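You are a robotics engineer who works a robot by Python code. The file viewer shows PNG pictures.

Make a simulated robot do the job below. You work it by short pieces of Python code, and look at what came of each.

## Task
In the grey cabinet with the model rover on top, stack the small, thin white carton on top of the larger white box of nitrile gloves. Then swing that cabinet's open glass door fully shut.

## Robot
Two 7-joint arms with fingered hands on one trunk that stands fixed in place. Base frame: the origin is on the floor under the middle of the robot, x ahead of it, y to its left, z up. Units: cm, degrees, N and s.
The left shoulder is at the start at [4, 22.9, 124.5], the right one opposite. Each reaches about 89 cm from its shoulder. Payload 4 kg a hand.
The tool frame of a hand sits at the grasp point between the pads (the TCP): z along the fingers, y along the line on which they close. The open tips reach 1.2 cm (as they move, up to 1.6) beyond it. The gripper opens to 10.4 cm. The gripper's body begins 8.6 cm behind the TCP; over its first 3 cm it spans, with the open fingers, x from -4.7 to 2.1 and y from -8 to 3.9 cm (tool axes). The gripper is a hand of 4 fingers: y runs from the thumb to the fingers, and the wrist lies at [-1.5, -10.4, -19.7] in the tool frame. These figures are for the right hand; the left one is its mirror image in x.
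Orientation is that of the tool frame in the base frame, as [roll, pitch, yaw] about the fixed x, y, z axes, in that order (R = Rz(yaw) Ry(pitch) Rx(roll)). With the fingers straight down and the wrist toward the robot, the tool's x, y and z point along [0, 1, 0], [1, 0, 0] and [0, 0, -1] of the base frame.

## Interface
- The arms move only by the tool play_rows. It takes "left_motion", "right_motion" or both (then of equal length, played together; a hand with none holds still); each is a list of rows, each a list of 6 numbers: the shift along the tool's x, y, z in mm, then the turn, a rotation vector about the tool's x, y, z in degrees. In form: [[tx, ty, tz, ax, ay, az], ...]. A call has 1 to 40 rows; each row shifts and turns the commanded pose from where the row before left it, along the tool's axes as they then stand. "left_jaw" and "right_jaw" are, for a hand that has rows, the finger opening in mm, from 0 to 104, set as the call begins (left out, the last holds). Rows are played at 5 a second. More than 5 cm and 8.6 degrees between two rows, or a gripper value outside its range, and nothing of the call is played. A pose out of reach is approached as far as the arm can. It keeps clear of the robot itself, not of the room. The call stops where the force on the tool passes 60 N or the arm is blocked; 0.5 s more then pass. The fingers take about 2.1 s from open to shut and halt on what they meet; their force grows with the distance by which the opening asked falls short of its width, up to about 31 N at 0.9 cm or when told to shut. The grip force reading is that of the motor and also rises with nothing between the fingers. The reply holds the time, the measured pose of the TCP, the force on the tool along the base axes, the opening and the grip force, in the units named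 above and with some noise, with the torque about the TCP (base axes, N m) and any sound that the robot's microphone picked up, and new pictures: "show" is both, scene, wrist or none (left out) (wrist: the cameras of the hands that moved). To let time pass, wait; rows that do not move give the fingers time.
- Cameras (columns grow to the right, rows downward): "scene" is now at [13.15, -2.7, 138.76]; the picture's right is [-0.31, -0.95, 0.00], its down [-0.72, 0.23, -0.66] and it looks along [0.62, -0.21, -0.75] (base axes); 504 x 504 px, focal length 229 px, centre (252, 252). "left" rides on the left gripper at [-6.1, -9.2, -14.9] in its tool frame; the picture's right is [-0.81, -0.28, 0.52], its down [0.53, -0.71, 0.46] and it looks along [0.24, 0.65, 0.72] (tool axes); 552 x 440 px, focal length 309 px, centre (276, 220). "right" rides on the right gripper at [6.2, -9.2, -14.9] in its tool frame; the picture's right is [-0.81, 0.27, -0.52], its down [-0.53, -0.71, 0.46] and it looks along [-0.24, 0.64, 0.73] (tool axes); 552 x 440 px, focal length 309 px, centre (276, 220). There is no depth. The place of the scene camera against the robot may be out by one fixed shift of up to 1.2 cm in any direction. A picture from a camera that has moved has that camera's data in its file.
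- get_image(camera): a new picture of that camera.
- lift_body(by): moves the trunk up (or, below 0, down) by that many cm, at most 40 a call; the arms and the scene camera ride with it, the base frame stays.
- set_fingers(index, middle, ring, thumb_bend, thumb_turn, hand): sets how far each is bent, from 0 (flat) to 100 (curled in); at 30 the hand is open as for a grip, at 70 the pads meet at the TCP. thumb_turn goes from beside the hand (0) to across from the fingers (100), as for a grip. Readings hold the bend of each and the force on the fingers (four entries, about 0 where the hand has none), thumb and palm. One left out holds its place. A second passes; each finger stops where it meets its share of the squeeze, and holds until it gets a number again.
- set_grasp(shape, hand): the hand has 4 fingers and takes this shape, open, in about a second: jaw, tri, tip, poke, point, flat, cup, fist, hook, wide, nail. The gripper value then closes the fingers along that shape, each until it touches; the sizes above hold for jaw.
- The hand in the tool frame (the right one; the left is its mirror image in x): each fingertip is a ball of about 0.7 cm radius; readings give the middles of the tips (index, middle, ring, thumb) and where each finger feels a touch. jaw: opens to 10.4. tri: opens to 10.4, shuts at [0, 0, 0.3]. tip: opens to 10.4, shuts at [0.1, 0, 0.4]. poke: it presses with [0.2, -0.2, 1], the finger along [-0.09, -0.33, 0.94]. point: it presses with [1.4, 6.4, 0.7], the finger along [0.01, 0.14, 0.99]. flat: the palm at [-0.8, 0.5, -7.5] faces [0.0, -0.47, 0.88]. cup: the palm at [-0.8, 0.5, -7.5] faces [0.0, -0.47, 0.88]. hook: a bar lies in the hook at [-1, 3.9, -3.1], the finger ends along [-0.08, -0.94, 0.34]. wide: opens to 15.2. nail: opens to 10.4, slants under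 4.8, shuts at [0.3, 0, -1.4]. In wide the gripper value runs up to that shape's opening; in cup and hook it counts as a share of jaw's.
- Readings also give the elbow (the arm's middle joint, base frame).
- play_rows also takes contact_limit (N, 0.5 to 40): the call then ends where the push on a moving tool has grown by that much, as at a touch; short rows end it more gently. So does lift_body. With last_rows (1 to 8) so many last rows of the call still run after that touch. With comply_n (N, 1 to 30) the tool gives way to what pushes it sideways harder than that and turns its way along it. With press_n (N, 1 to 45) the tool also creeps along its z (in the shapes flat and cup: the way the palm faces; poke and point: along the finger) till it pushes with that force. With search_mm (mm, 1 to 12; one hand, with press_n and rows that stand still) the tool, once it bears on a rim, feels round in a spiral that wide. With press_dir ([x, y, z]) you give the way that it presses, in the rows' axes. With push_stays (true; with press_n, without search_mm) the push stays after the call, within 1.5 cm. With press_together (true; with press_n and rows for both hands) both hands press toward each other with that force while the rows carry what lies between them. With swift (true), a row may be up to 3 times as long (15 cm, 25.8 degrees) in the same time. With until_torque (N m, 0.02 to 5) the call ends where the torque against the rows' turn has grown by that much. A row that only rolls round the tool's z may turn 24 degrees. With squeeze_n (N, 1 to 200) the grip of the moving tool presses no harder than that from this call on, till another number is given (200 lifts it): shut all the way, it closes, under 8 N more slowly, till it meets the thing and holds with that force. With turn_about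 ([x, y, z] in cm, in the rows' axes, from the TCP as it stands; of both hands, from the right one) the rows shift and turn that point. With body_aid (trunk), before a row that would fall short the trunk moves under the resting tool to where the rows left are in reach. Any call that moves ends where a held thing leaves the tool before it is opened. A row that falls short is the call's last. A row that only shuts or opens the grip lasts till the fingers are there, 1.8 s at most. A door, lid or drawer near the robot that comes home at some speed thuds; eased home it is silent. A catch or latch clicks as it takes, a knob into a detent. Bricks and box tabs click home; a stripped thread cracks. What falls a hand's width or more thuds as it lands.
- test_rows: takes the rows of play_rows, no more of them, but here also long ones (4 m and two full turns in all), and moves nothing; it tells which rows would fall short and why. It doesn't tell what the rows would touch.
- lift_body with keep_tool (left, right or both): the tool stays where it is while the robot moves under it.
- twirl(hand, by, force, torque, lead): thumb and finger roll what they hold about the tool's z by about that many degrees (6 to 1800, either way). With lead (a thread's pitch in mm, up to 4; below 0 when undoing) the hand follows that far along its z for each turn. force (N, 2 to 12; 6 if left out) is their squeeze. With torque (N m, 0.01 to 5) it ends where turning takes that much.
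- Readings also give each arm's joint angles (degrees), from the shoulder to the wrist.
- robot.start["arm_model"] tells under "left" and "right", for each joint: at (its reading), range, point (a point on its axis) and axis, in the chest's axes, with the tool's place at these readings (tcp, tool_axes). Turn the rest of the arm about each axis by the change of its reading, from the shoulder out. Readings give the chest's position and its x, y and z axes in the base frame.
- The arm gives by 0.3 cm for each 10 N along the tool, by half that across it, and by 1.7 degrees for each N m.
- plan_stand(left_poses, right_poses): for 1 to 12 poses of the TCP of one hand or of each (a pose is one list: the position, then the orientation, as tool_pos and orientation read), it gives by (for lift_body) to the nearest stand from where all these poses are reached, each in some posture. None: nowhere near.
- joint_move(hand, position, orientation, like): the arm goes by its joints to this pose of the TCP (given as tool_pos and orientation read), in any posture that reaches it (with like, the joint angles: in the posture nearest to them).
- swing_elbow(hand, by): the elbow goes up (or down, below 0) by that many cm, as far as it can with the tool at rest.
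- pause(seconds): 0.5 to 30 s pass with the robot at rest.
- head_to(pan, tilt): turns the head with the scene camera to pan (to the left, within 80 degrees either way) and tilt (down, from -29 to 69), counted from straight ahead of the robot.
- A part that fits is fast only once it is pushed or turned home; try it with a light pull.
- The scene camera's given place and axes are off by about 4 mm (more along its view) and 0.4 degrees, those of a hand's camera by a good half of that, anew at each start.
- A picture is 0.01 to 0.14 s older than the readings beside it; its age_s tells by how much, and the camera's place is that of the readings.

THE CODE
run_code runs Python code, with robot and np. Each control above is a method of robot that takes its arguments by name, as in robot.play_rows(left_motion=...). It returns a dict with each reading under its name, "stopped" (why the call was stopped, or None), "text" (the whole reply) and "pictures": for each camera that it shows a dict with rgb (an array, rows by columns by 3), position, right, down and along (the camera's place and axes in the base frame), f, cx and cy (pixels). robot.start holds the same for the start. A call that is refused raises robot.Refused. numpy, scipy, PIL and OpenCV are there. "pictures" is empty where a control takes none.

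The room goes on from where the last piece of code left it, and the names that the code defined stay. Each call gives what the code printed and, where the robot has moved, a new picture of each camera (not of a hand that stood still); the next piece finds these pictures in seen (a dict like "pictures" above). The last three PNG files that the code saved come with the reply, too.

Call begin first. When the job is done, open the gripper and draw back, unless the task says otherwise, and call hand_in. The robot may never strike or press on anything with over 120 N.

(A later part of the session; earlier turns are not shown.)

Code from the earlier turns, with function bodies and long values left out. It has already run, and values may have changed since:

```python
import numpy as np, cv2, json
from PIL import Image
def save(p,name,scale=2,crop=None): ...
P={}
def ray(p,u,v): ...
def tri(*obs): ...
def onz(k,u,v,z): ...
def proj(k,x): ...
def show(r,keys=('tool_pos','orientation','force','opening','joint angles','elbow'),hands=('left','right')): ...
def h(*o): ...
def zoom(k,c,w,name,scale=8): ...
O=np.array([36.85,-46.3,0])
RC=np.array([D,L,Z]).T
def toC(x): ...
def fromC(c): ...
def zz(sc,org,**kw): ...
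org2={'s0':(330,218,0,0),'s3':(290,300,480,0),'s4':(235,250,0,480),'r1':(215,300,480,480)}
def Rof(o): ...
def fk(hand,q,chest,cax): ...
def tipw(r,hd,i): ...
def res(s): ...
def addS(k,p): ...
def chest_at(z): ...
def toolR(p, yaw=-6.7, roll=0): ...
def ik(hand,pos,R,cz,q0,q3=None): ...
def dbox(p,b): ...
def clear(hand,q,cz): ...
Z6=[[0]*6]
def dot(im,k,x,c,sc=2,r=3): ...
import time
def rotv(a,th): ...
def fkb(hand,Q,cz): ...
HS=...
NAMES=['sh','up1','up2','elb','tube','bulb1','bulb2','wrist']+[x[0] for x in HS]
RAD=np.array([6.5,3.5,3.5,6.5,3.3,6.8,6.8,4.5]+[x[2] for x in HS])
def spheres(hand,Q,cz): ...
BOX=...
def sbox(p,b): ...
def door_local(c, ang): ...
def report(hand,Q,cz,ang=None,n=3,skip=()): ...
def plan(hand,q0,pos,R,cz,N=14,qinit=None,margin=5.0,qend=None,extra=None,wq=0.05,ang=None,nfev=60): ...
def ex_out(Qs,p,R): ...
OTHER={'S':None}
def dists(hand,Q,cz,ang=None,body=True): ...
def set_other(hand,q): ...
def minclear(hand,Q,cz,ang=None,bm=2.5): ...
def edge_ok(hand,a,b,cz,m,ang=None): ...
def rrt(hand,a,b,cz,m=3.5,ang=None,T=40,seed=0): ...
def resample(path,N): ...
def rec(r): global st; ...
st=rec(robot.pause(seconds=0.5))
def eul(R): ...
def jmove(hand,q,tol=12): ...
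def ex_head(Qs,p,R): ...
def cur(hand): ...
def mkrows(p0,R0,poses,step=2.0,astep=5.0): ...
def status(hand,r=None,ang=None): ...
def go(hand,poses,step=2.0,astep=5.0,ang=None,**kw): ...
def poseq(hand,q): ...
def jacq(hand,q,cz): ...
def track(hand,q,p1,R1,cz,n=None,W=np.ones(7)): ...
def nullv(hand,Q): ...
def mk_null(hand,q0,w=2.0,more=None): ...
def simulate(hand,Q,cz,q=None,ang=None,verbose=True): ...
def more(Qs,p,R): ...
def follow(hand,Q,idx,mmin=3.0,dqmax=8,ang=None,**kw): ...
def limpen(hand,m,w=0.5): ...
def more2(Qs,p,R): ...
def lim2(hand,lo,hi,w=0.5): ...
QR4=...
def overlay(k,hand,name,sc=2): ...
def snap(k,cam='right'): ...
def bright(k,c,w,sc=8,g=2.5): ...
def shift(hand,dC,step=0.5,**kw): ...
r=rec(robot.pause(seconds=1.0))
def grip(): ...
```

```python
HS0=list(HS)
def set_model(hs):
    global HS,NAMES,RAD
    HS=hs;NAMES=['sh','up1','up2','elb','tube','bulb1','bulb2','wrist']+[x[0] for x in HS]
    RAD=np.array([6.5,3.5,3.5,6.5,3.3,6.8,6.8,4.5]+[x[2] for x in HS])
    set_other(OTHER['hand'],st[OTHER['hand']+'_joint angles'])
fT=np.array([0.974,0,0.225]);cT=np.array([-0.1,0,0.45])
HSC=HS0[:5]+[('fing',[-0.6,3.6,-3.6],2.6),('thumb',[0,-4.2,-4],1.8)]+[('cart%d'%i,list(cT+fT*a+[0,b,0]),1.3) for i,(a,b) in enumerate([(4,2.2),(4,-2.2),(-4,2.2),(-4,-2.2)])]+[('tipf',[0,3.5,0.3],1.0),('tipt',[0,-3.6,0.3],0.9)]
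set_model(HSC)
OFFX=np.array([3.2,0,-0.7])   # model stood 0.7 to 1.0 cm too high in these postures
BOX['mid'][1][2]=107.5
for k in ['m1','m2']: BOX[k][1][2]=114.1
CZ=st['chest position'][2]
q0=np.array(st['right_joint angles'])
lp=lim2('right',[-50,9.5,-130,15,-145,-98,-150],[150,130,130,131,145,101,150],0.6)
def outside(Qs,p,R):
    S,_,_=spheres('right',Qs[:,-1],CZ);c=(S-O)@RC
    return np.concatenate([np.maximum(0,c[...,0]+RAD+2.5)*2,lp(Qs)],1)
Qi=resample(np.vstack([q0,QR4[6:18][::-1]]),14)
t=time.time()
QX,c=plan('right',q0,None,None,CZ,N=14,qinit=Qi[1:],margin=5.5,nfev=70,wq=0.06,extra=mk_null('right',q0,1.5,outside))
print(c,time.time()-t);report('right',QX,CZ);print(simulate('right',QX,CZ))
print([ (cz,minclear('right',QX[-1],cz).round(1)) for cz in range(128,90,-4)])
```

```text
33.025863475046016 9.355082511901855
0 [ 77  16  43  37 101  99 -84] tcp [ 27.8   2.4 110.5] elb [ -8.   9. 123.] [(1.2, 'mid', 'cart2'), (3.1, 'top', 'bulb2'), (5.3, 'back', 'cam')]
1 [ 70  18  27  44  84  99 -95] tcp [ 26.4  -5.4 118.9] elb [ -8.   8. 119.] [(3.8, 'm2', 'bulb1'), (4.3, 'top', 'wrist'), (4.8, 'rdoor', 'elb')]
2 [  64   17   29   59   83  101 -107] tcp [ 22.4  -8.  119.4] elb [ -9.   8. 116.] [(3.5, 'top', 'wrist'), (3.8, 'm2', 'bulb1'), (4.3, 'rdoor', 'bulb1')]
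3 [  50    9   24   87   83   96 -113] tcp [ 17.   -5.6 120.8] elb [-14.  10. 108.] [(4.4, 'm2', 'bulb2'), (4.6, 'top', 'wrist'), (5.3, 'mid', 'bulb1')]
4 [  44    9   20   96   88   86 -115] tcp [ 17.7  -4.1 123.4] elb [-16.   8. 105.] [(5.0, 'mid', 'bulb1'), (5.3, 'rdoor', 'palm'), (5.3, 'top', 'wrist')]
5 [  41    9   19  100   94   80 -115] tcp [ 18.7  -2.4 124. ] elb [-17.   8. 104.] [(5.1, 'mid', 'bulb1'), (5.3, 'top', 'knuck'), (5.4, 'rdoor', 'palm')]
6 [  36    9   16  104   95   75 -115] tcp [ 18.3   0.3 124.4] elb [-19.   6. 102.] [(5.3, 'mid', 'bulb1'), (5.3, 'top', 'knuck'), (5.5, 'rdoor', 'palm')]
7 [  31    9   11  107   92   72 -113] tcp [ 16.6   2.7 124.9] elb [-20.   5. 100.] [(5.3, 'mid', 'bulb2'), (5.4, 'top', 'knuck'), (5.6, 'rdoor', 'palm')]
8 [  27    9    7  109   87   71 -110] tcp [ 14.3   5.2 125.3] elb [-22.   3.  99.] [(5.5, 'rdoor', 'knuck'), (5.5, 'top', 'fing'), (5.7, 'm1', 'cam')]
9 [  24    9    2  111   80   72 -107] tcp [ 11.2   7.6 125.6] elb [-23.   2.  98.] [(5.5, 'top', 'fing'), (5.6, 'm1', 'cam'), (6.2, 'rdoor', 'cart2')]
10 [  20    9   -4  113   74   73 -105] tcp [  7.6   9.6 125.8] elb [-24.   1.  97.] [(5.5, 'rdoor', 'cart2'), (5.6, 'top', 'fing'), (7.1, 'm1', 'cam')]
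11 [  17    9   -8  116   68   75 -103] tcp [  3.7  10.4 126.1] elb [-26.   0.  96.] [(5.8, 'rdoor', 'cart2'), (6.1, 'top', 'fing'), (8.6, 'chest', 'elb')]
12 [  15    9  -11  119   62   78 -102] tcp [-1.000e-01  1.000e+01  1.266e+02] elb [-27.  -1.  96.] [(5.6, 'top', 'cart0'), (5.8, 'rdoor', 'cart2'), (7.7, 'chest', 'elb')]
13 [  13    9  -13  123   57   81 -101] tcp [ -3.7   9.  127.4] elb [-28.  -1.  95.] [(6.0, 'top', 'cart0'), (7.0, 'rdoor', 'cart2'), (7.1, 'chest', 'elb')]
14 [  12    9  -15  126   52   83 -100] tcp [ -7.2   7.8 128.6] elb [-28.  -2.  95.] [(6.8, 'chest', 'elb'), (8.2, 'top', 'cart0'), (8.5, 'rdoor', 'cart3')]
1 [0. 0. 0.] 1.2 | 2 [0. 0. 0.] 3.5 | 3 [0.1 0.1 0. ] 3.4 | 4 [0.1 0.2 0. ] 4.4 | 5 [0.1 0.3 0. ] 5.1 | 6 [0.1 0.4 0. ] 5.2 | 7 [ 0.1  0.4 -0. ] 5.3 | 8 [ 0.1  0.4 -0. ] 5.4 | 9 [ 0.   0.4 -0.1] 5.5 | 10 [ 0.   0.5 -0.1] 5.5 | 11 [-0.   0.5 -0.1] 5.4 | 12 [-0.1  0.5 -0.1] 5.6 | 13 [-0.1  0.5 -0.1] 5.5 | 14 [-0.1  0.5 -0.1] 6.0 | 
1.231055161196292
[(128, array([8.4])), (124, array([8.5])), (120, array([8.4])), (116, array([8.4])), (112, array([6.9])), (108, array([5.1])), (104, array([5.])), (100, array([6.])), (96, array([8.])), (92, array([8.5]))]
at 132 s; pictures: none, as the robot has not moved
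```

```python
Qa=np.array([QX[0]*0.67+QX[1]*0.33,QX[0]*0.33+QX[1]*0.67])
ok=follow('right',Qa,[0,1],mmin=1.0,dqmax=6,contact_limit=8,astep=3,step=1.5);grip()
if ok: ok=follow('right',QX,range(1,5),mmin=2.8,dqmax=6,contact_limit=8,astep=3,step=1.5);grip()
```

```text
0 t 134.6 stop None q [ 75.  16.  38.  40.  95.  99. -88.] tcp [ 27.64  -1.1  112.86] elb [ -7.8   8.9 121.6] err [-0.   0.1  0.3] F [0.2, 0.0, -0.6] cz 128.41 [(3.0, 'top', 'wrist'), (3.3, 'mid', 'cart3'), (5.3, 'rdoor', 'elb')]
1 t 136.6 stop None q [ 72.  17.  33.  43.  89.  99. -92.] tcp [ 27.09  -3.76 115.82] elb [ -8.    8.6 120.1] err [-0.1 -0.   0. ] F [-1.2, 0.8, -0.1] cz 128.41 [(3.7, 'top', 'wrist'), (4.6, 'm2', 'bulb1'), (5.2, 'rdoor', 'elb')]
grip [4.4, 3.9, 0.0, 0.0, 8.6, 0.0] 5.47 [[0.95, 2.85, 0.44], [-0.78, 2.92, 0.38], None, [0.03, -3.2, 0.33]] None
1 t 138.6 stop None q [ 70.  18.  29.  45.  83.  98. -95.] tcp [ 26.36  -5.33 118.74] elb [ -8.2   8.3 118.9] err [-0.1 -0.1  0.1] F [0.0, 0.4, 0.0] cz 128.41 [(3.8, 'm2', 'bulb1'), (4.3, 'top', 'wrist'), (5.1, 'rdoor', 'elb')]
2 t 140.9 stop None q [  64.   16.   31.   60.   82.  100. -107.] tcp [ 22.52  -8.12 119.25] elb [ -9.3   8.4 115.8] err [-0.1  0.1  0.1] F [0.8, -0.2, 0.4] cz 128.41 [(3.2, 'top', 'wrist'), (3.9, 'm2', 'bulb1'), (4.4, 'rdoor', 'bulb1')]
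3 t 143.8 stop None q [  51.    8.   25.   87.   83.   95. -113.] tcp [ 17.09  -5.55 120.91] elb [-14.3   9.9 108.2] err [-0.1  0.   0. ] F [0.0, -0.2, -0.1] cz 128.18 [(4.4, 'top', 'wrist'), (4.5, 'm2', 'bulb2'), (5.4, 'mid', 'bulb1')]
4 t 145.4 stop None q [  42.   12.   17.   96.   92.   90. -115.] tcp [ 17.59  -4.07 123.1 ] elb [-15.3   6.2 104.9] err [-0.2 -0.   0. ] F [0.1, 0.5, -0.5] cz 128.28 [(4.6, 'mid', 'bulb1'), (4.7, 'rdoor', 'bulb1'), (5.4, 'top', 'cam')]
grip [4.5, 3.9, 0.1, 0.0, 8.6, 0.0] 5.35 [[0.81, 2.88, 0.51], [-0.93, 2.87, 0.42], None, [0.03, -3.03, 0.3]] None
at 145 s; pictures: scene, right
```

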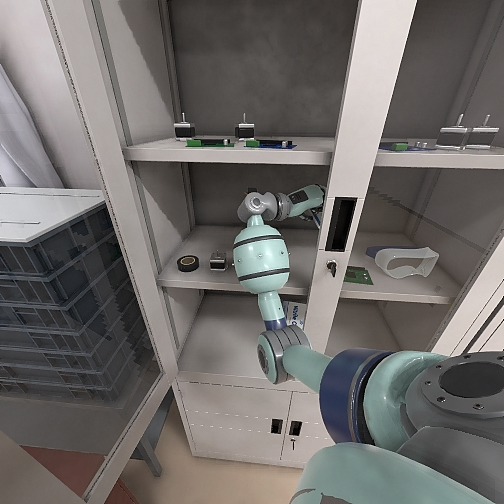

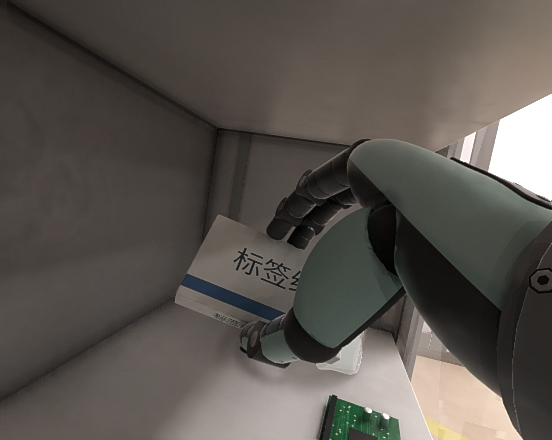

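```python
ok=follow('right',QX,range(5,15),mmin=3,dqmax=8,contact_limit=8,astep=3,step=1.5);grip()
```

```text
5 t 146.6 stop None q [  40.   12.   16.  100.   97.   84. -114.] tcp [ 18.62  -2.41 124.02] elb [-16.1   5.6 103.8] err [-0.1 -0.1 -0.1] F [0.1, -0.2, 0.6] cz 128.29 [(4.8, 'mid', 'bulb1'), (4.8, 'rdoor', 'bulb1'), (5.4, 'top', 'knuck')]
6 t 148.2 stop None q [  35.   12.   13.  104.   98.   79. -114.] tcp [ 18.48   0.24 124.23] elb [-17.7   4.2 101.9] err [-0.2  0.   0.1] F [-0.4, 0.4, -0.6] cz 128.29 [(4.9, 'mid', 'bulb1'), (5.3, 'rdoor', 'palm'), (5.5, 'top', 'knuck')]
7 t 150.0 stop None q [  30.   12.    8.  108.   94.   76. -111.] tcp [ 16.38   2.76 124.62] elb [-19.4   2.7 100. ] err [-0.1 -0.1  0. ] F [-0.7, 0.1, -0.6] cz 128.29 [(5.1, 'mid', 'bulb2'), (5.4, 'rdoor', 'palm'), (5.7, 'top', 'knuck')]
8 t 151.8 stop None q [  27.   14.    3.  109.   90.   76. -109.] tcp [ 14.32   5.2  125.11] elb [-20.3   1.3  99.1] err [-0.2 -0.   0. ] F [0.1, 1.0, -0.5] cz 128.32 [(5.3, 'rdoor', 'knuck'), (5.7, 'm1', 'cam'), (5.7, 'mid', 'bulb2')]
9 t 153.9 stop None q [  23.   14.   -1.  111.   83.   76. -107.] tcp [ 11.24   7.46 125.59] elb [-21.6   0.4  98.1] err [-0.1 -0.  -0. ] F [-0.3, 0.0, -0.2] cz 128.32 [(5.5, 'm1', 'cam'), (5.5, 'top', 'fing'), (6.0, 'rdoor', 'knuck')]
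10 t 156.0 stop None q [  21.   13.   -6.  113.   77.   77. -106.] tcp [  7.55   9.67 125.78] elb [-23.   -0.3  97.3] err [-0.2  0.   0. ] F [0.1, -0.1, 0.4] cz 128.33 [(5.3, 'rdoor', 'cart2'), (5.6, 'top', 'fing'), (7.4, 'm1', 'cam')]
11 t 158.0 stop None q [  18.   13.  -10.  115.   69.   80. -104.] tcp [  3.7   10.46 125.79] elb [-24.3  -1.1  96.5] err [-0.2 -0.   0.1] F [0.3, 0.2, -0.1] cz 128.33 [(5.7, 'rdoor', 'cart2'), (6.5, 'top', 'fing'), (8.8, 'door', 'cam')]
12 t 160.1 stop None q [  16.   14.  -13.  120.   65.   82. -104.] tcp [-8.0000e-02  9.8200e+00  1.2686e+02] elb [-25.1  -2.2  96. ] err [-0.1 -0.  -0.1] F [0.7, -0.8, -1.2] cz 128.32 [(5.5, 'rdoor', 'cart2'), (5.5, 'top', 'cart0'), (8.5, 'topobj', 'cart0')]
13 t 162.0 stop None q [  14.   13.  -15.  122.   58.   85. -102.] tcp [ -3.7    8.96 127.51] elb [-26.2  -2.4  95.6] err [-0.1  0.  -0.4] F [0.2, 0.6, -0.2] cz 128.32 [(6.3, 'top', 'cart0'), (7.0, 'rdoor', 'cart2'), (9.0, 'chest', 'elb')]
14 t 164.0 stop None q [  13.   13.  -18.  126.   53.   88. -101.] tcp [ -7.38   8.02 128.16] elb [-26.6  -2.9  95.4] err [-0.1 -0.1 -0.1] F [-0.4, 0.2, -0.3] cz 128.33 [(8.5, 'top', 'cart0'), (8.6, 'rdoor', 'cart3'), (8.8, 'chest', 'elb')]
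grip [4.6, 3.7, 0.0, 0.1, 8.7, 0.0] 5.4 [[0.79, 2.89, 0.53], [-0.75, 2.94, 0.36], None, [0.11, -3.07, 0.35]] None
at 164 s; pictures: scene, right
```

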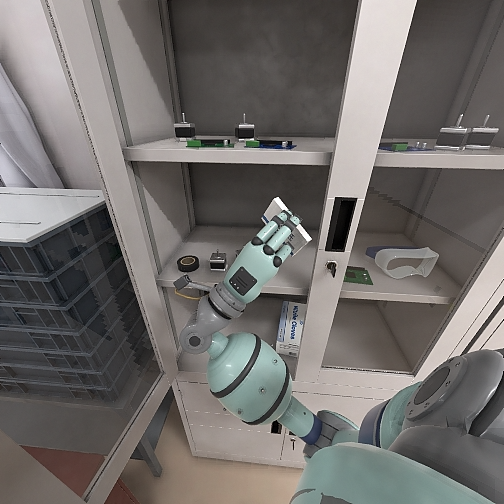

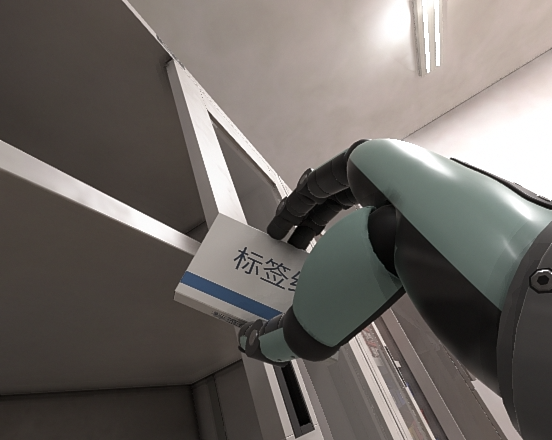

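```python
addS('g0',seen['scene'])
print([(cz,minclear('right',st['right_joint angles'],cz).round(1)[0]) for cz in range(128,90,-4)])
set_other('right',st['right_joint angles']);report('left',st['left_joint angles'],95);set_other('left',st['left_joint angles'])
for i,by in enumerate([-11,-11,-9.5]):
    r=rec(robot.lift_body(by=by,contact_limit=8));status('right');grip()
    if r['stopped']: break
    snap('g%d'%(i+1),'scene')
ims=[zoom(k,fromC([20,0,75]),50,None,5) for k in ['g0','g1','g2','g3']]
Image.fromarray(np.vstack([np.hstack(ims[:2]),np.hstack(ims[2:])])).save('z2.png')
```

```text
[(128, np.float64(8.6)), (124, np.float64(8.5)), (120, np.float64(8.5)), (116, np.float64(8.6)), (112, np.float64(6.7)), (108, np.float64(5.1)), (104, np.float64(5.1)), (100, np.float64(6.3)), (96, np.float64(8.3)), (92, np.float64(8.6))]
0 [ 10  37  -6 116 -56  18 -92] tcp [-34.3  61.8  91.7] elb [-79.  48.  68.] [(9.3, 'red', 'wrist'), (10.3, 'door', 'cart3'), (19.0, 'chest', 'up2')]
t 171.3 stop None q [  13.   13.  -18.  125.   53.   88. -101.] tcp [ -7.3    7.91 117.15] elb [-26.6  -3.   84.6] err [ 0.1 -0.  -0.1] F [0.5, -0.1, 0.4] cz 117.58 [(8.5, 'key', 'cart2'), (8.5, 'rdoor', 'cart3'), (8.8, 'chest', 'elb')]
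grip [4.3, 3.9, 0.0, 0.0, 8.6, 0.0] 5.39 [[0.83, 2.86, 0.52], [-0.78, 2.88, 0.43], None, [-0.05, -3.08, 0.36]] None
t 178.8 stop None q [  13.   13.  -18.  125.   53.   88. -101.] tcp [ -7.27   7.93 106.28] elb [-26.5  -2.8  73.5] err [ 0.1  0.1 -0.2] F [0.2, 0.1, 0.7] cz 106.38 [(5.0, 'mid', 'cart1'), (8.6, 'rdoor', 'cart3'), (8.8, 'chest', 'elb')]
grip [4.2, 4.0, 0.0, 0.1, 8.6, 0.1] 5.39 [[0.71, 2.92, 0.56], [-0.8, 2.9, 0.4], None, [0.03, -3.05, 0.27]] None
t 185.6 stop None q [  13.   13.  -18.  125.   53.   88. -101.] tcp [-7.21  8.01 96.69] elb [-26.4  -2.7  63.9] err [ 0.2  0.  -0.2] F [0.7, -0.9, 0.2] cz 96.81 [(7.8, 'mid', 'cart0'), (8.6, 'rdoor', 'cart3'), (8.8, 'chest', 'elb')]
grip [4.3, 3.9, 0.0, 0.0, 8.5, 0.0] 5.39 [[0.75, 2.9, 0.46], [-0.79, 2.89, 0.39], None, [-0.08, -3.12, 0.3]] None
None g0 origin 239 273 scale 5
None g1 origin 242 253 scale 5
None g2 origin 245 228 scale 5
None g3 origin 247 205 scale 5
at 186 s; pictures: scene, right, left, z2.png
```

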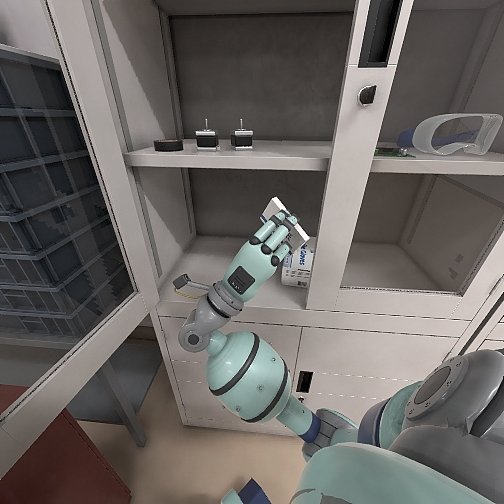

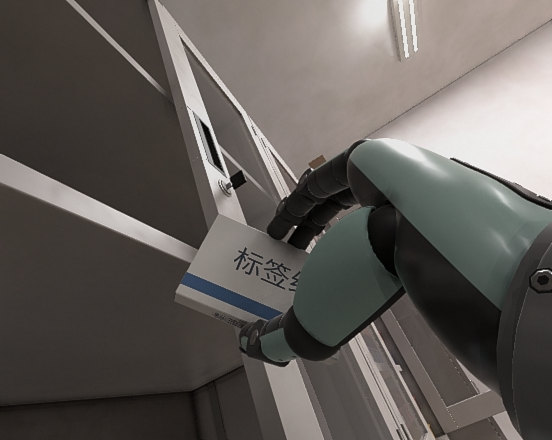

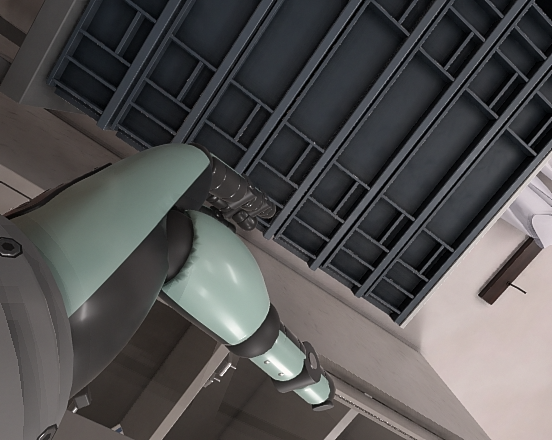

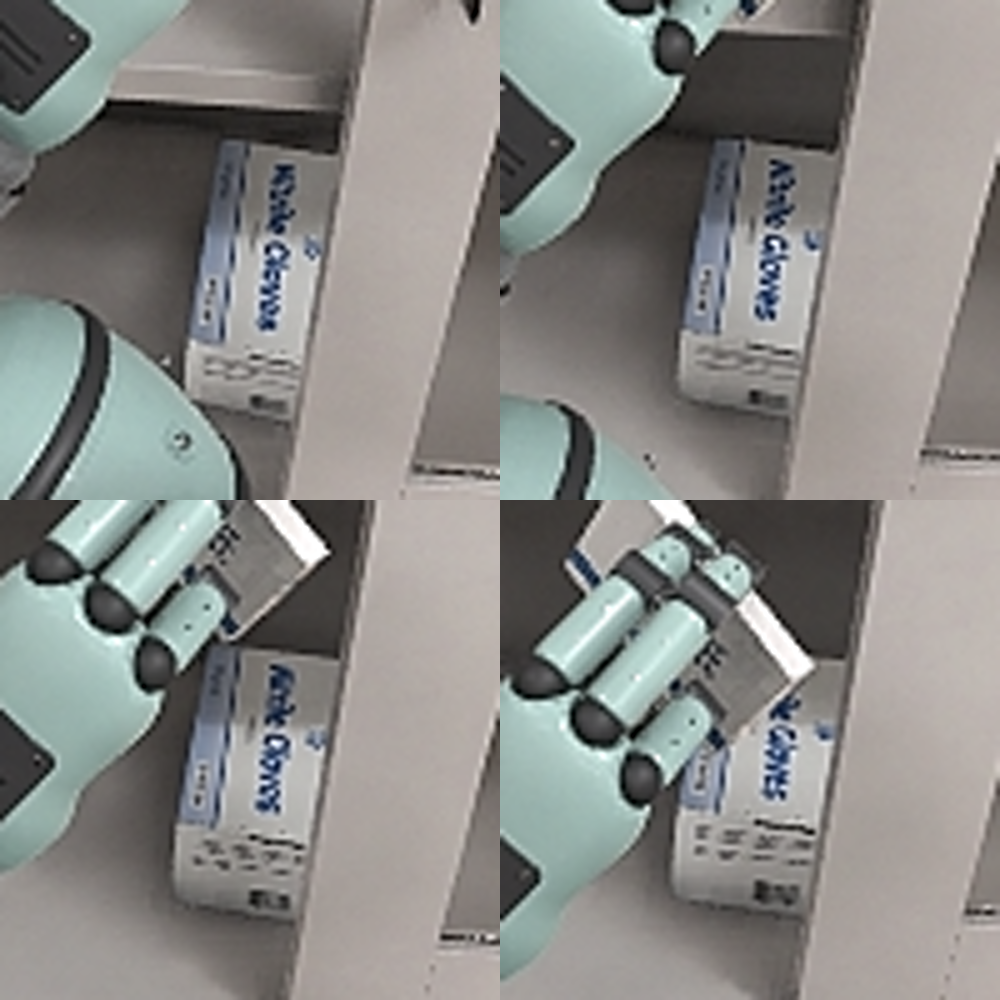

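```python
org3={'g0':(239,273,0,0),'g1':(242,253,500,0),'g2':(245,228,0,500),'g3':(247,205,500,500)}
def ob(sc,org,**kw): return [(k,org[k][0]+(u-org[k][2])/sc,org[k][1]+(v-org[k][3])/sc) for k,(u,v) in kw.items()]
def tC(o): x,e=tri(*o);return toC(x),e
print('BL',tC(ob(5,org3,g0=(220,140),g1=(716,138),g2=(210,648))+ob(6,org2,s0=(222,80),s3=(668,55),s4=(192,558))))
print('FL',tC(ob(5,org3,g0=(190,340),g1=(682,332),g2=(179,822),g3=(676,812))+ob(6,org2,s0=(105,292),s3=(612,300),s4=(162,777),r1=(612,640))))
print('stripeF',tC(ob(5,org3,g0=(222,345),g1=(719,335),g2=(219,825),g3=(720,815))+ob(6,org2,s0=(150,311),s3=(655,308),s4=(202,779),r1=(621,699))))
print('logo',tC(ob(5,org3,g0=(312,250),g1=(813,240),g2=(315,740),g3=(822,732))+ob(6,org2,s0=(311,238),s3=(783,204))))
print('FLb',tC(ob(5,org3,g1=(680,400),g2=(177,902),g3=(674,897))+ob(6,org2,s0=(82,358),s3=(601,377),s4=(157,861),r1=(545,670))))
addS('g3b',seen['scene']);save(P['g3b'],'a.png')
```

```text
BL (array([30.33,  2.36, 77.26]), [0.12, 0.1, 0.09, 0.1, 0.08, 0.05])
FL (array([ 9.85,  5.45, 76.92]), [0.08, 0.12, 0.18, 0.14, 0.13, 0.1, 0.1, 0.11])
stripeF (array([ 9.19,  3.19, 77.46]), [0.01, 0.07, 0.22, 0.1, 0.17, 0.14, 0.13, 0.21])
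logo (array([18.15, -3.97, 77.92]), [0.09, 0.08, 0.13, 0.22, 0.21, 0.14])
FLb (array([ 9.58,  5.25, 70.88]), [0.27, 0.19, 0.09, 0.27, 0.18, 0.25, 0.38])
at 186 s; pictures: a.png
```

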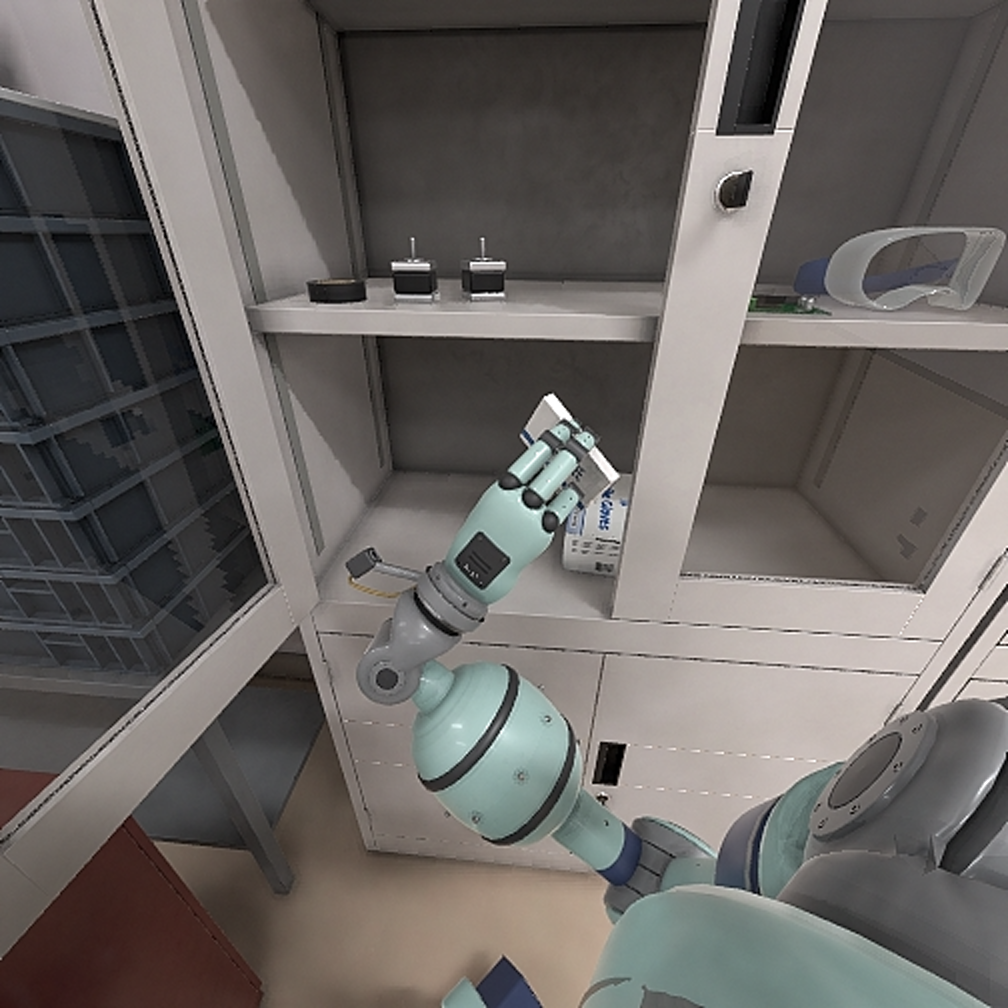

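```python
BOX['glove']=([8,-10,70],[31,5.0,77.4]);BOX['mid'][0][2]=104.9;BOX['bot'][1][2]=71.2
CZ=st['chest position'][2];q0=np.array(st['right_joint angles'])
RP=toolR(77,-8.4)
for cz in [90,94,97,100]:
  for q3 in [30,40,50,60]:
    q,e=ik('right',fromC([19.3,-1.2,79.7])+[0,0,0.7],RP,cz,[60,10,q3,75,100,95,-90],q3);print(cz,end=' ');report('right',q,cz,n=3,skip=('glove',))
```

```text
90 0 [  67   12   32   74  103  115 -108] tcp [19.2 -1.3 79.7] elb [-10.  11.  79.] [(1.8, 'mid', 'wrist'), (3.9, 'rdoor', 'bulb1'), (5.0, 'm2', 'wrist')]
90 0 [  71    8   40   74   94  109 -109] tcp [19.2 -1.3 79.7] elb [-11.  13.  80.] [(1.8, 'mid', 'wrist'), (5.0, 'm2', 'wrist'), (5.0, 'rdoor', 'bulb1')]
90 0 [  76    2   50   74   84  101 -109] tcp [19.2 -1.3 79.7] elb [-12.  16.  83.] [(1.8, 'mid', 'wrist'), (5.0, 'm2', 'wrist'), (6.0, 'rdoor', 'bulb2')]
90 0 [  82   -2   60   74   75   93 -107] tcp [19.2 -1.3 79.7] elb [-13.  18.  86.] [(1.8, 'mid', 'wrist'), (5.0, 'm2', 'wrist'), (6.5, 'rdoor', 'bulb2')]
94 0 [  62   13   32   75  107  115 -104] tcp [19.2 -1.3 79.7] elb [-11.  10.  80.] [(1.8, 'mid', 'wrist'), (3.4, 'rdoor', 'bulb1'), (5.0, 'm2', 'wrist')]
94 0 [  65    7   40   75   98  108 -106] tcp [19.2 -1.3 79.7] elb [-12.  13.  81.] [(1.8, 'mid', 'wrist'), (4.7, 'rdoor', 'bulb1'), (5.0, 'm2', 'wrist')]
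94 0 [  71    2   50   75   88  100 -107] tcp [19.2 -1.3 79.7] elb [-13.  15.  84.] [(1.8, 'mid', 'wrist'), (5.0, 'm2', 'wrist'), (5.8, 'rdoor', 'bulb2')]
94 0 [  77   -2   60   75   79   92 -106] tcp [19.2 -1.3 79.7] elb [-14.  18.  87.] [(1.8, 'mid', 'wrist'), (5.0, 'm2', 'wrist'), (6.4, 'rdoor', 'bulb2')]
97 0 [  57   13   31   76  111  115 -101] tcp [19.2 -1.3 79.7] elb [-11.   9.  81.] [(1.8, 'mid', 'wrist'), (3.0, 'rdoor', 'bulb1'), (5.0, 'm2', 'wrist')]
97 0 [  62    7   40   76  101  108 -104] tcp [19.2 -1.3 79.7] elb [-12.  12.  82.] [(1.8, 'mid', 'wrist'), (4.4, 'rdoor', 'bulb1'), (5.0, 'm2', 'wrist')]
97 0 [  67    2   50   76   91   99 -105] tcp [19.2 -1.3 79.7] elb [-13.  15.  85.] [(1.8, 'mid', 'wrist'), (5.0, 'm2', 'wrist'), (5.6, 'rdoor', 'bulb2')]
97 0 [  73   -2   60   76   82   92 -104] tcp [19.2 -1.3 79.7] elb [-14.  17.  88.] [(1.8, 'mid', 'wrist'), (5.0, 'm2', 'wrist'), (6.3, 'rdoor', 'bulb2')]
100 0 [ 53  14  30  76 116 115 -98] tcp [19.2 -1.3 79.7] elb [-12.   8.  82.] [(1.8, 'mid', 'wrist'), (2.5, 'rdoor', 'bulb1'), (5.0, 'm2', 'wrist')]
100 0 [  58    7   40   76  104  107 -101] tcp [19.2 -1.3 79.7] elb [-13.  11.  83.] [(1.8, 'mid', 'wrist'), (4.1, 'rdoor', 'bulb1'), (5.0, 'm2', 'wrist')]
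100 0 [  63    2   50   76   94   99 -103] tcp [19.2 -1.3 79.7] elb [-14.  14.  86.] [(1.8, 'mid', 'wrist'), (5.0, 'm2', 'wrist'), (5.4, 'rdoor', 'bulb2')]
100 0 [  69   -2   60   76   85   91 -102] tcp [19.2 -1.3 79.7] elb [-14.  17.  89.] [(1.8, 'mid', 'wrist'), (5.0, 'm2', 'wrist'), (6.1, 'rdoor', 'bulb2')]
at 186 s; pictures: none, as the robot has not moved
```

```python
lp0=lim2('right',[-50,-5,-130,15,-145,-98,-150],[150,130,130,131,145,102,150],0.6)
def lp(Qs):
    lb=np.clip(12-(Qs[...,0]-42)*0.45,3,12)
    return np.concatenate([lp0(Qs),np.maximum(0,lb-Qs[...,1])*0.6],1)
PT=fromC([20.5,-1.4,80.0])
qe,_=ik('right',PT+[0,0,0.7],RP,CZ,[60,10,45,75,100,95,-90],46)
Qi=resample(np.vstack([q0,QX[4:14][::-1],qe]),16)
t=time.time()
QP,c=plan('right',q0,PT,RP,CZ,N=16,qinit=Qi[1:],margin=5.0,nfev=70,wq=0.06,extra=mk_null('right',q0,1.5,lambda Qs,p,R:lp(Qs)))
print(c,time.time()-t);report('right',QP,CZ);print(simulate('right',QP,CZ))
```

```text
53.086908961772195 10.171899557113647
0 [  13   13  -18  125   53   88 -101] tcp [-7.1  8.2 96.5] elb [-26.  -3.  64.] [(7.9, 'mid', 'cart0'), (8.6, 'rdoor', 'cart3'), (8.8, 'chest', 'elb')]
1 [  15   13  -16  119   53   84 -108] tcp [-4.5 10.3 96.2] elb [-26.  -2.  64.] [(5.8, 'mid', 'cart0'), (8.5, 'rdoor', 'cart3'), (9.2, 'chest', 'elb')]
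2 [  17   13  -14  113   56   79 -113] tcp [-0.8 11.9 95.4] elb [-25.  -1.  65.] [(5.0, 'mid', 'cart0'), (8.1, 'door', 'cam'), (8.5, 'rdoor', 'cart3')]
3 [  19   12  -11  109   61   75 -116] tcp [ 3.7 12.3 94.6] elb [-24.  -0.  65.] [(5.3, 'mid', 'fing'), (7.7, 'door', 'cam'), (8.1, 'bot', 'bulb2')]
4 [  21   12   -6  107   68   72 -117] tcp [ 8.2 11.2 93.9] elb [-23.   0.  66.] [(5.1, 'mid', 'fing'), (6.3, 'bot', 'bulb2'), (7.9, 'rdoor', 'cart2')]
5 [  24   12   -1  106   76   71 -115] tcp [11.9  8.8 93.6] elb [-22.   1.  67.] [(5.1, 'mid', 'fing'), (5.2, 'bot', 'bulb2'), (7.6, 'rdoor', 'cart2')]
6 [  26   12    4  105   82   71 -111] tcp [14.6  5.6 93.5] elb [-21.   2.  67.] [(4.9, 'bot', 'bulb2'), (5.0, 'mid', 'fing'), (6.7, 'rdoor', 'knuck')]
7 [  29   12    9  104   87   73 -105] tcp [16.4  2.4 93.6] elb [-20.   3.  68.] [(4.9, 'bot', 'bulb1'), (5.0, 'mid', 'fing'), (5.5, 'rdoor', 'knuck')]
8 [ 33  12  13 102  87  76 -99] tcp [17.7 -0.2 93.8] elb [-19.   4.  70.] [(4.9, 'bot', 'bulb1'), (4.9, 'mid', 'knuck'), (5.0, 'rdoor', 'palm')]
9 [ 36  12  15  98  84  80 -94] tcp [17.9 -2.1 93.9] elb [-17.   5.  71.] [(5.0, 'bot', 'bulb1'), (5.0, 'mid', 'knuck'), (5.0, 'rdoor', 'palm')]
10 [ 39  12  15  94  80  85 -91] tcp [17.3 -3.4 93.9] elb [-17.   5.  72.] [(5.0, 'mid', 'knuck'), (5.0, 'rdoor', 'palm'), (5.1, 'bot', 'bulb1')]
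11 [ 41  13  16  89  74  90 -92] tcp [16.3 -4.7 93.8] elb [-16.   6.  73.] [(5.0, 'mid', 'knuck'), (5.0, 'rdoor', 'knuck'), (5.1, 'bot', 'bulb1')]
12 [ 43  14  16  84  69  94 -95] tcp [15.8 -5.2 93.6] elb [-15.   6.  74.] [(5.0, 'bot', 'bulb1'), (5.0, 'mid', 'knuck'), (5.0, 'rdoor', 'bulb1')]
13 [  45   14   16   78   67   94 -100] tcp [16.9 -4.7 93.3] elb [-14.   6.  75.] [(5.0, 'bot', 'bulb1'), (5.0, 'mid', 'knuck'), (5.3, 'glove', 'bulb1')]
14 [  47   14   16   73   68   92 -104] tcp [19.  -4.4 92.8] elb [-13.   7.  76.] [(5.0, 'glove', 'bulb1'), (5.0, 'mid', 'knuck'), (5.5, 'bot', 'bulb1')]
15 [  53   14   23   70   76   93 -105] tcp [21.1 -6.7 89.9] elb [-12.   8.  78.] [(5.1, 'rdoor', 'bulb1'), (5.4, 'glove', 'bulb1'), (6.6, 'mid', 'knuck')]
16 [  66    7   44   72   97  104 -103] tcp [20.5 -1.4 80. ] elb [-12.  13.  84.] [(0.9, 'glove', 'cart3'), (1.5, 'mid', 'wrist'), (4.8, 'm2', 'wrist')]
1 [ 0. -0.  0.] 5.8 | 2 [ 0. -0.  0.] 4.9 | 3 [ 0.  -0.1  0. ] 5.0 | 4 [ 0.  -0.1  0. ] 5.0 | 5 [-0.  -0.1  0. ] 5.1 | 6 [-0.  -0.1  0. ] 4.9 | 7 [-0.  -0.2  0. ] 4.9 | 8 [-0.1 -0.2  0. ] 4.8 | 9 [-0.1 -0.2  0. ] 4.9 | 10 [-0.1 -0.2 -0. ] 5.0 | 11 [-0.1 -0.2 -0. ] 4.9 | 12 [-0.1 -0.2 -0. ] 4.9 | 13 [-0.1 -0.2 -0. ] 4.9 | 14 [-0.1 -0.3 -0. ] 4.9 | 15 [-0.1 -0.3 -0.1] 4.9 | 16 [-0.1 -0.2 -0.2] 0.9 | 
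0.8734483385525038
at 186 s; pictures: none, as the robot has not moved
```

```python
ok=follow('right',QP,range(1,16),mmin=3,dqmax=8,contact_limit=8,astep=3,step=1.5);grip()
snap('p0');save(P['p0'],'a.png')
```

```text
1 t 187.4 stop None q [  15.   12.  -16.  118.   53.   84. -106.] tcp [-4.4  10.38 96.14] elb [-25.8  -1.8  64.2] err [ 0.1  0.  -0.2] F [-0.5, -0.4, -0.8] cz 96.81 [(5.8, 'mid', 'cart0'), (8.5, 'rdoor', 'cart3'), (8.9, 'door', 'cam')]
2 t 189.4 stop None q [  17.   12.  -14.  113.   55.   80. -112.] tcp [-0.86 11.9  95.47] elb [-25.1  -0.9  64.7] err [ 0.3 -0.  -0.1] F [0.4, 0.4, -0.6] cz 96.85 [(5.0, 'mid', 'cart0'), (7.8, 'door', 'cam'), (8.7, 'rdoor', 'cart3')]
3 t 191.8 stop None q [  19.   13.  -11.  108.   60.   76. -115.] tcp [ 3.82 12.25 94.58] elb [-23.8  -0.4  65.3] err [ 0.3  0.  -0.1] F [-0.4, 0.1, 0.2] cz 96.81 [(5.4, 'mid', 'fing'), (7.5, 'door', 'cam'), (7.6, 'bot', 'bulb2')]
4 t 194.1 stop None q [  22.   12.   -6.  106.   68.   73. -116.] tcp [ 8.12 11.33 93.92] elb [-22.8   0.7  66. ] err [ 0.2 -0.1  0. ] F [-0.3, -0.5, 0.8] cz 96.78 [(5.1, 'mid', 'fing'), (6.1, 'bot', 'bulb2'), (8.1, 'rdoor', 'cart2')]
5 t 196.4 stop None q [  24.   12.   -1.  105.   76.   71. -114.] tcp [11.95  8.66 93.53] elb [-22.    1.5  66.6] err [0.3 0.1 0. ] F [-0.3, 0.6, -1.5] cz 96.79 [(5.1, 'bot', 'bulb2'), (5.1, 'mid', 'fing'), (7.9, 'rdoor', 'cart2')]
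6 t 198.5 stop None q [  26.   12.    4.  104.   82.   72. -109.] tcp [14.53  5.58 93.44] elb [-20.9   1.9  67.4] err [0.4 0.1 0. ] F [0.2, 0.5, 0.0] cz 96.82 [(4.7, 'bot', 'bulb2'), (5.1, 'mid', 'fing'), (6.9, 'rdoor', 'knuck')]
7 t 200.4 stop None q [  30.   12.    8.  104.   87.   74. -104.] tcp [16.45  2.5  93.56] elb [-19.5   2.8  68.5] err [0.3 0.  0.1] F [0.3, -0.2, -0.1] cz 96.75 [(4.8, 'bot', 'bulb1'), (5.0, 'mid', 'fing'), (5.8, 'rdoor', 'knuck')]
8 t 202.1 stop None q [ 33.  12.  12. 101.  88.  77. -98.] tcp [17.61 -0.23 93.86] elb [-18.3   3.9  69.7] err [0.2 0.  0. ] F [0.3, -0.2, -0.5] cz 96.75 [(4.9, 'bot', 'bulb1'), (4.9, 'mid', 'knuck'), (5.2, 'rdoor', 'palm')]
9 t 203.5 stop None q [ 36.  12.  14.  97.  84.  81. -92.] tcp [17.83 -2.07 94.02] elb [-17.2   4.7  70.9] err [ 0.3 -0.  -0.1] F [0.3, -0.2, -0.9] cz 96.76 [(4.9, 'bot', 'bulb1'), (5.0, 'mid', 'knuck'), (5.3, 'rdoor', 'palm')]
10 t 204.5 stop None q [ 39.  12.  15.  93.  80.  86. -90.] tcp [17.36 -3.26 93.59] elb [-16.4   5.4  71.9] err [0.3 0.  0.1] F [-0.5, 0.1, 0.0] cz 96.76 [(5.0, 'bot', 'bulb1'), (5.3, 'mid', 'knuck'), (5.3, 'rdoor', 'palm')]
11 t 205.7 stop None q [ 42.  13.  16.  88.  74.  91. -91.] tcp [16.31 -4.79 94.04] elb [-15.4   5.8  73.1] err [ 0.2 -0.  -0.2] F [0.2, 0.3, 0.5] cz 96.75 [(4.9, 'mid', 'knuck'), (5.1, 'rdoor', 'knuck'), (5.3, 'bot', 'bulb1')]
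12 t 206.8 stop None q [ 43.  14.  16.  83.  69.  94. -94.] tcp [15.79 -5.19 93.35] elb [-14.8   5.8  73.7] err [ 0.3 -0.1 -0.1] F [-0.8, -0.2, 0.0] cz 96.75 [(4.8, 'bot', 'bulb1'), (5.1, 'rdoor', 'bulb1'), (5.4, 'mid', 'knuck')]
13 t 207.9 stop None q [ 45.  15.  15.  78.  68.  95. -99.] tcp [16.86 -4.77 93.13] elb [-14.    5.9  74.7] err [ 0.2 -0.1 -0.2] F [1.0, 0.0, -0.6] cz 96.83 [(5.0, 'bot', 'bulb1'), (5.1, 'glove', 'bulb1'), (5.3, 'mid', 'knuck')]
14 t 209.2 stop None q [  48.   15.   16.   72.   69.   94. -103.] tcp [19.06 -4.56 92.71] elb [-13.    6.5  76.3] err [0.4 0.  0. ] F [0.3, -0.1, 0.2] cz 96.83 [(4.9, 'glove', 'bulb1'), (5.0, 'mid', 'knuck'), (5.8, 'bot', 'bulb1')]
15 t 211.2 stop None q [  53.   14.   23.   69.   76.   94. -104.] tcp [20.93 -6.43 90.  ] elb [-12.    7.9  78.6] err [ 0.3 -0.2 -0.1] F [1.0, 0.2, -0.5] cz 96.83 [(5.4, 'rdoor', 'bulb1'), (5.6, 'glove', 'bulb1'), (6.6, 'mid', 'knuck')]
grip [4.2, 4.0, 0.0, 0.0, 8.5, 0.0] 5.42 [[0.8, 2.87, 0.55], [-0.86, 2.84, 0.32], None, [-0.01, -3.12, 0.3]] None
at 211 s; pictures: scene, right, a.png
```

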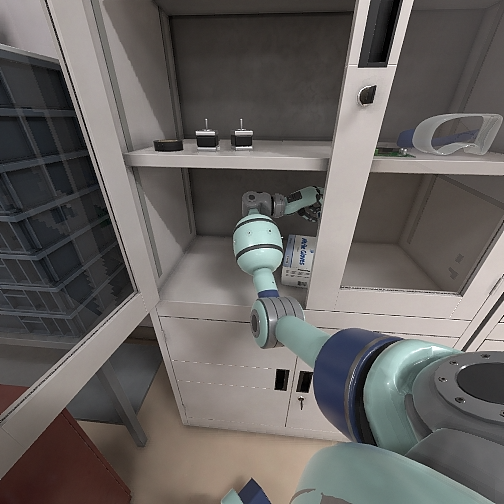

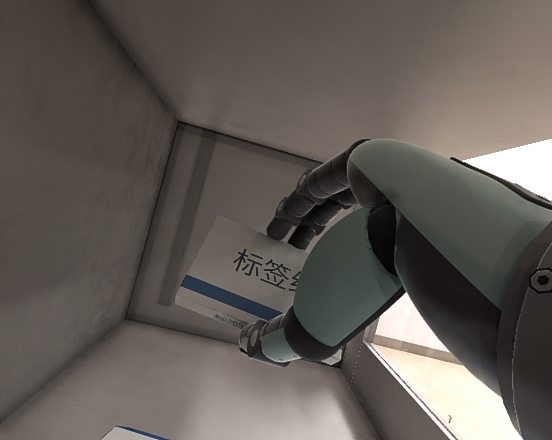

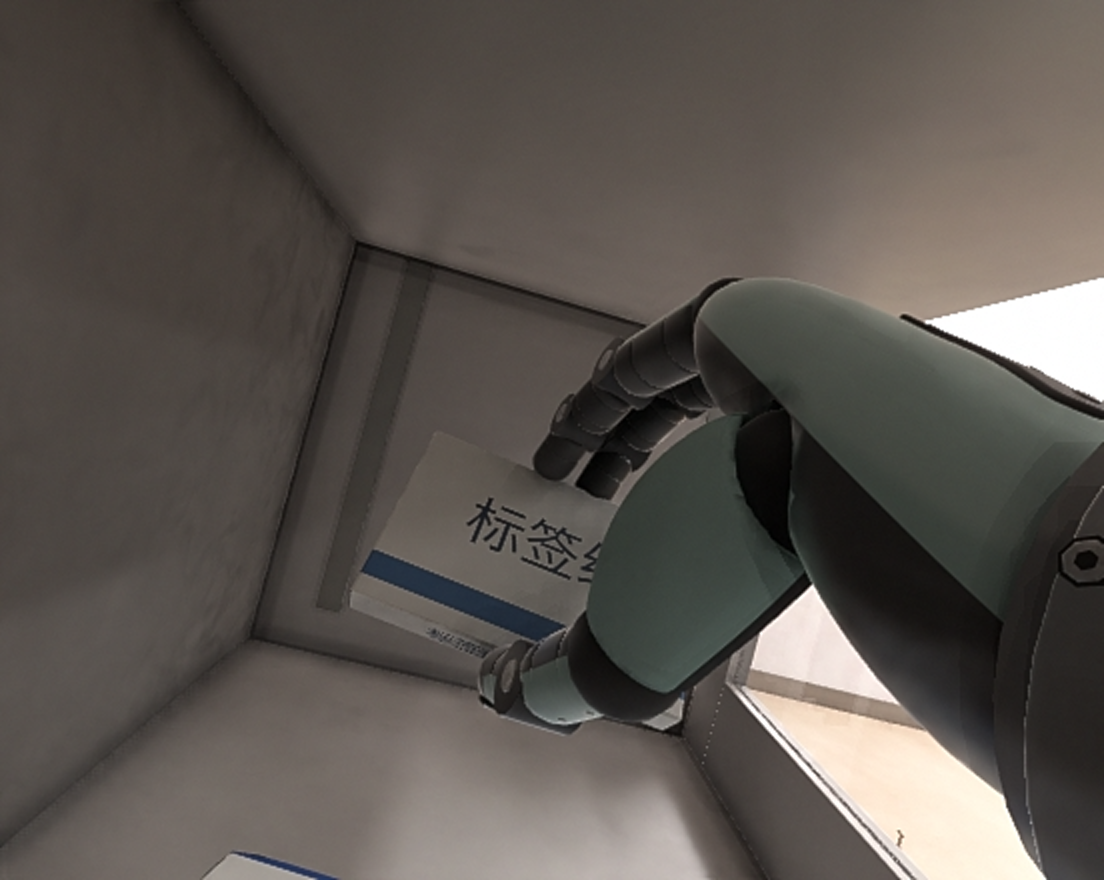

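```python
for i,f in enumerate([0.35,0.7]):
    ok=follow('right',np.array([QP[15]*(1-f)+QP[16]*f]),[0],mmin=2,dqmax=8,contact_limit=6,astep=3,step=1.2);grip()
    snap('p%d'%(i+1));save(P['p%d'%(i+1)],'ab'[i]+'.png')
    if not ok:break
```

```text
0 t 213.2 stop None q [  58.   12.   30.   70.   85.   97. -104.] tcp [21.24 -6.61 86.18] elb [-11.6   9.4  80.5] err [ 0.3 -0.   0.1] F [0.3, 0.3, -0.5] cz 96.81 [(4.4, 'mid', 'wrist'), (5.0, 'rdoor', 'bulb1'), (5.5, 'glove', 'cart3')]
grip [4.4, 3.8, 0.0, 0.0, 8.6, 0.1] 5.42 [[0.83, 2.9, 0.44], [-0.8, 2.83, 0.4], None, [0.07, -3.18, 0.27]] None
0 t 215.3 stop None q [  62.    9.   37.   71.   92.  101. -103.] tcp [20.85 -4.68 82.55] elb [-11.6  11.2  82.4] err [ 0.4 -0.1  0. ] F [0.2, -0.4, -0.1] cz 96.81 [(2.6, 'glove', 'cart3'), (2.6, 'mid', 'wrist'), (4.8, 'rdoor', 'bulb1')]
grip [4.4, 3.5, 0.0, 0.1, 8.3, 0.0] 5.38 [[0.88, 2.84, 0.48], [-0.82, 2.9, 0.38], None, [0.07, -3.05, 0.34]] None
at 215 s; pictures: scene, right, a.png, b.png
```

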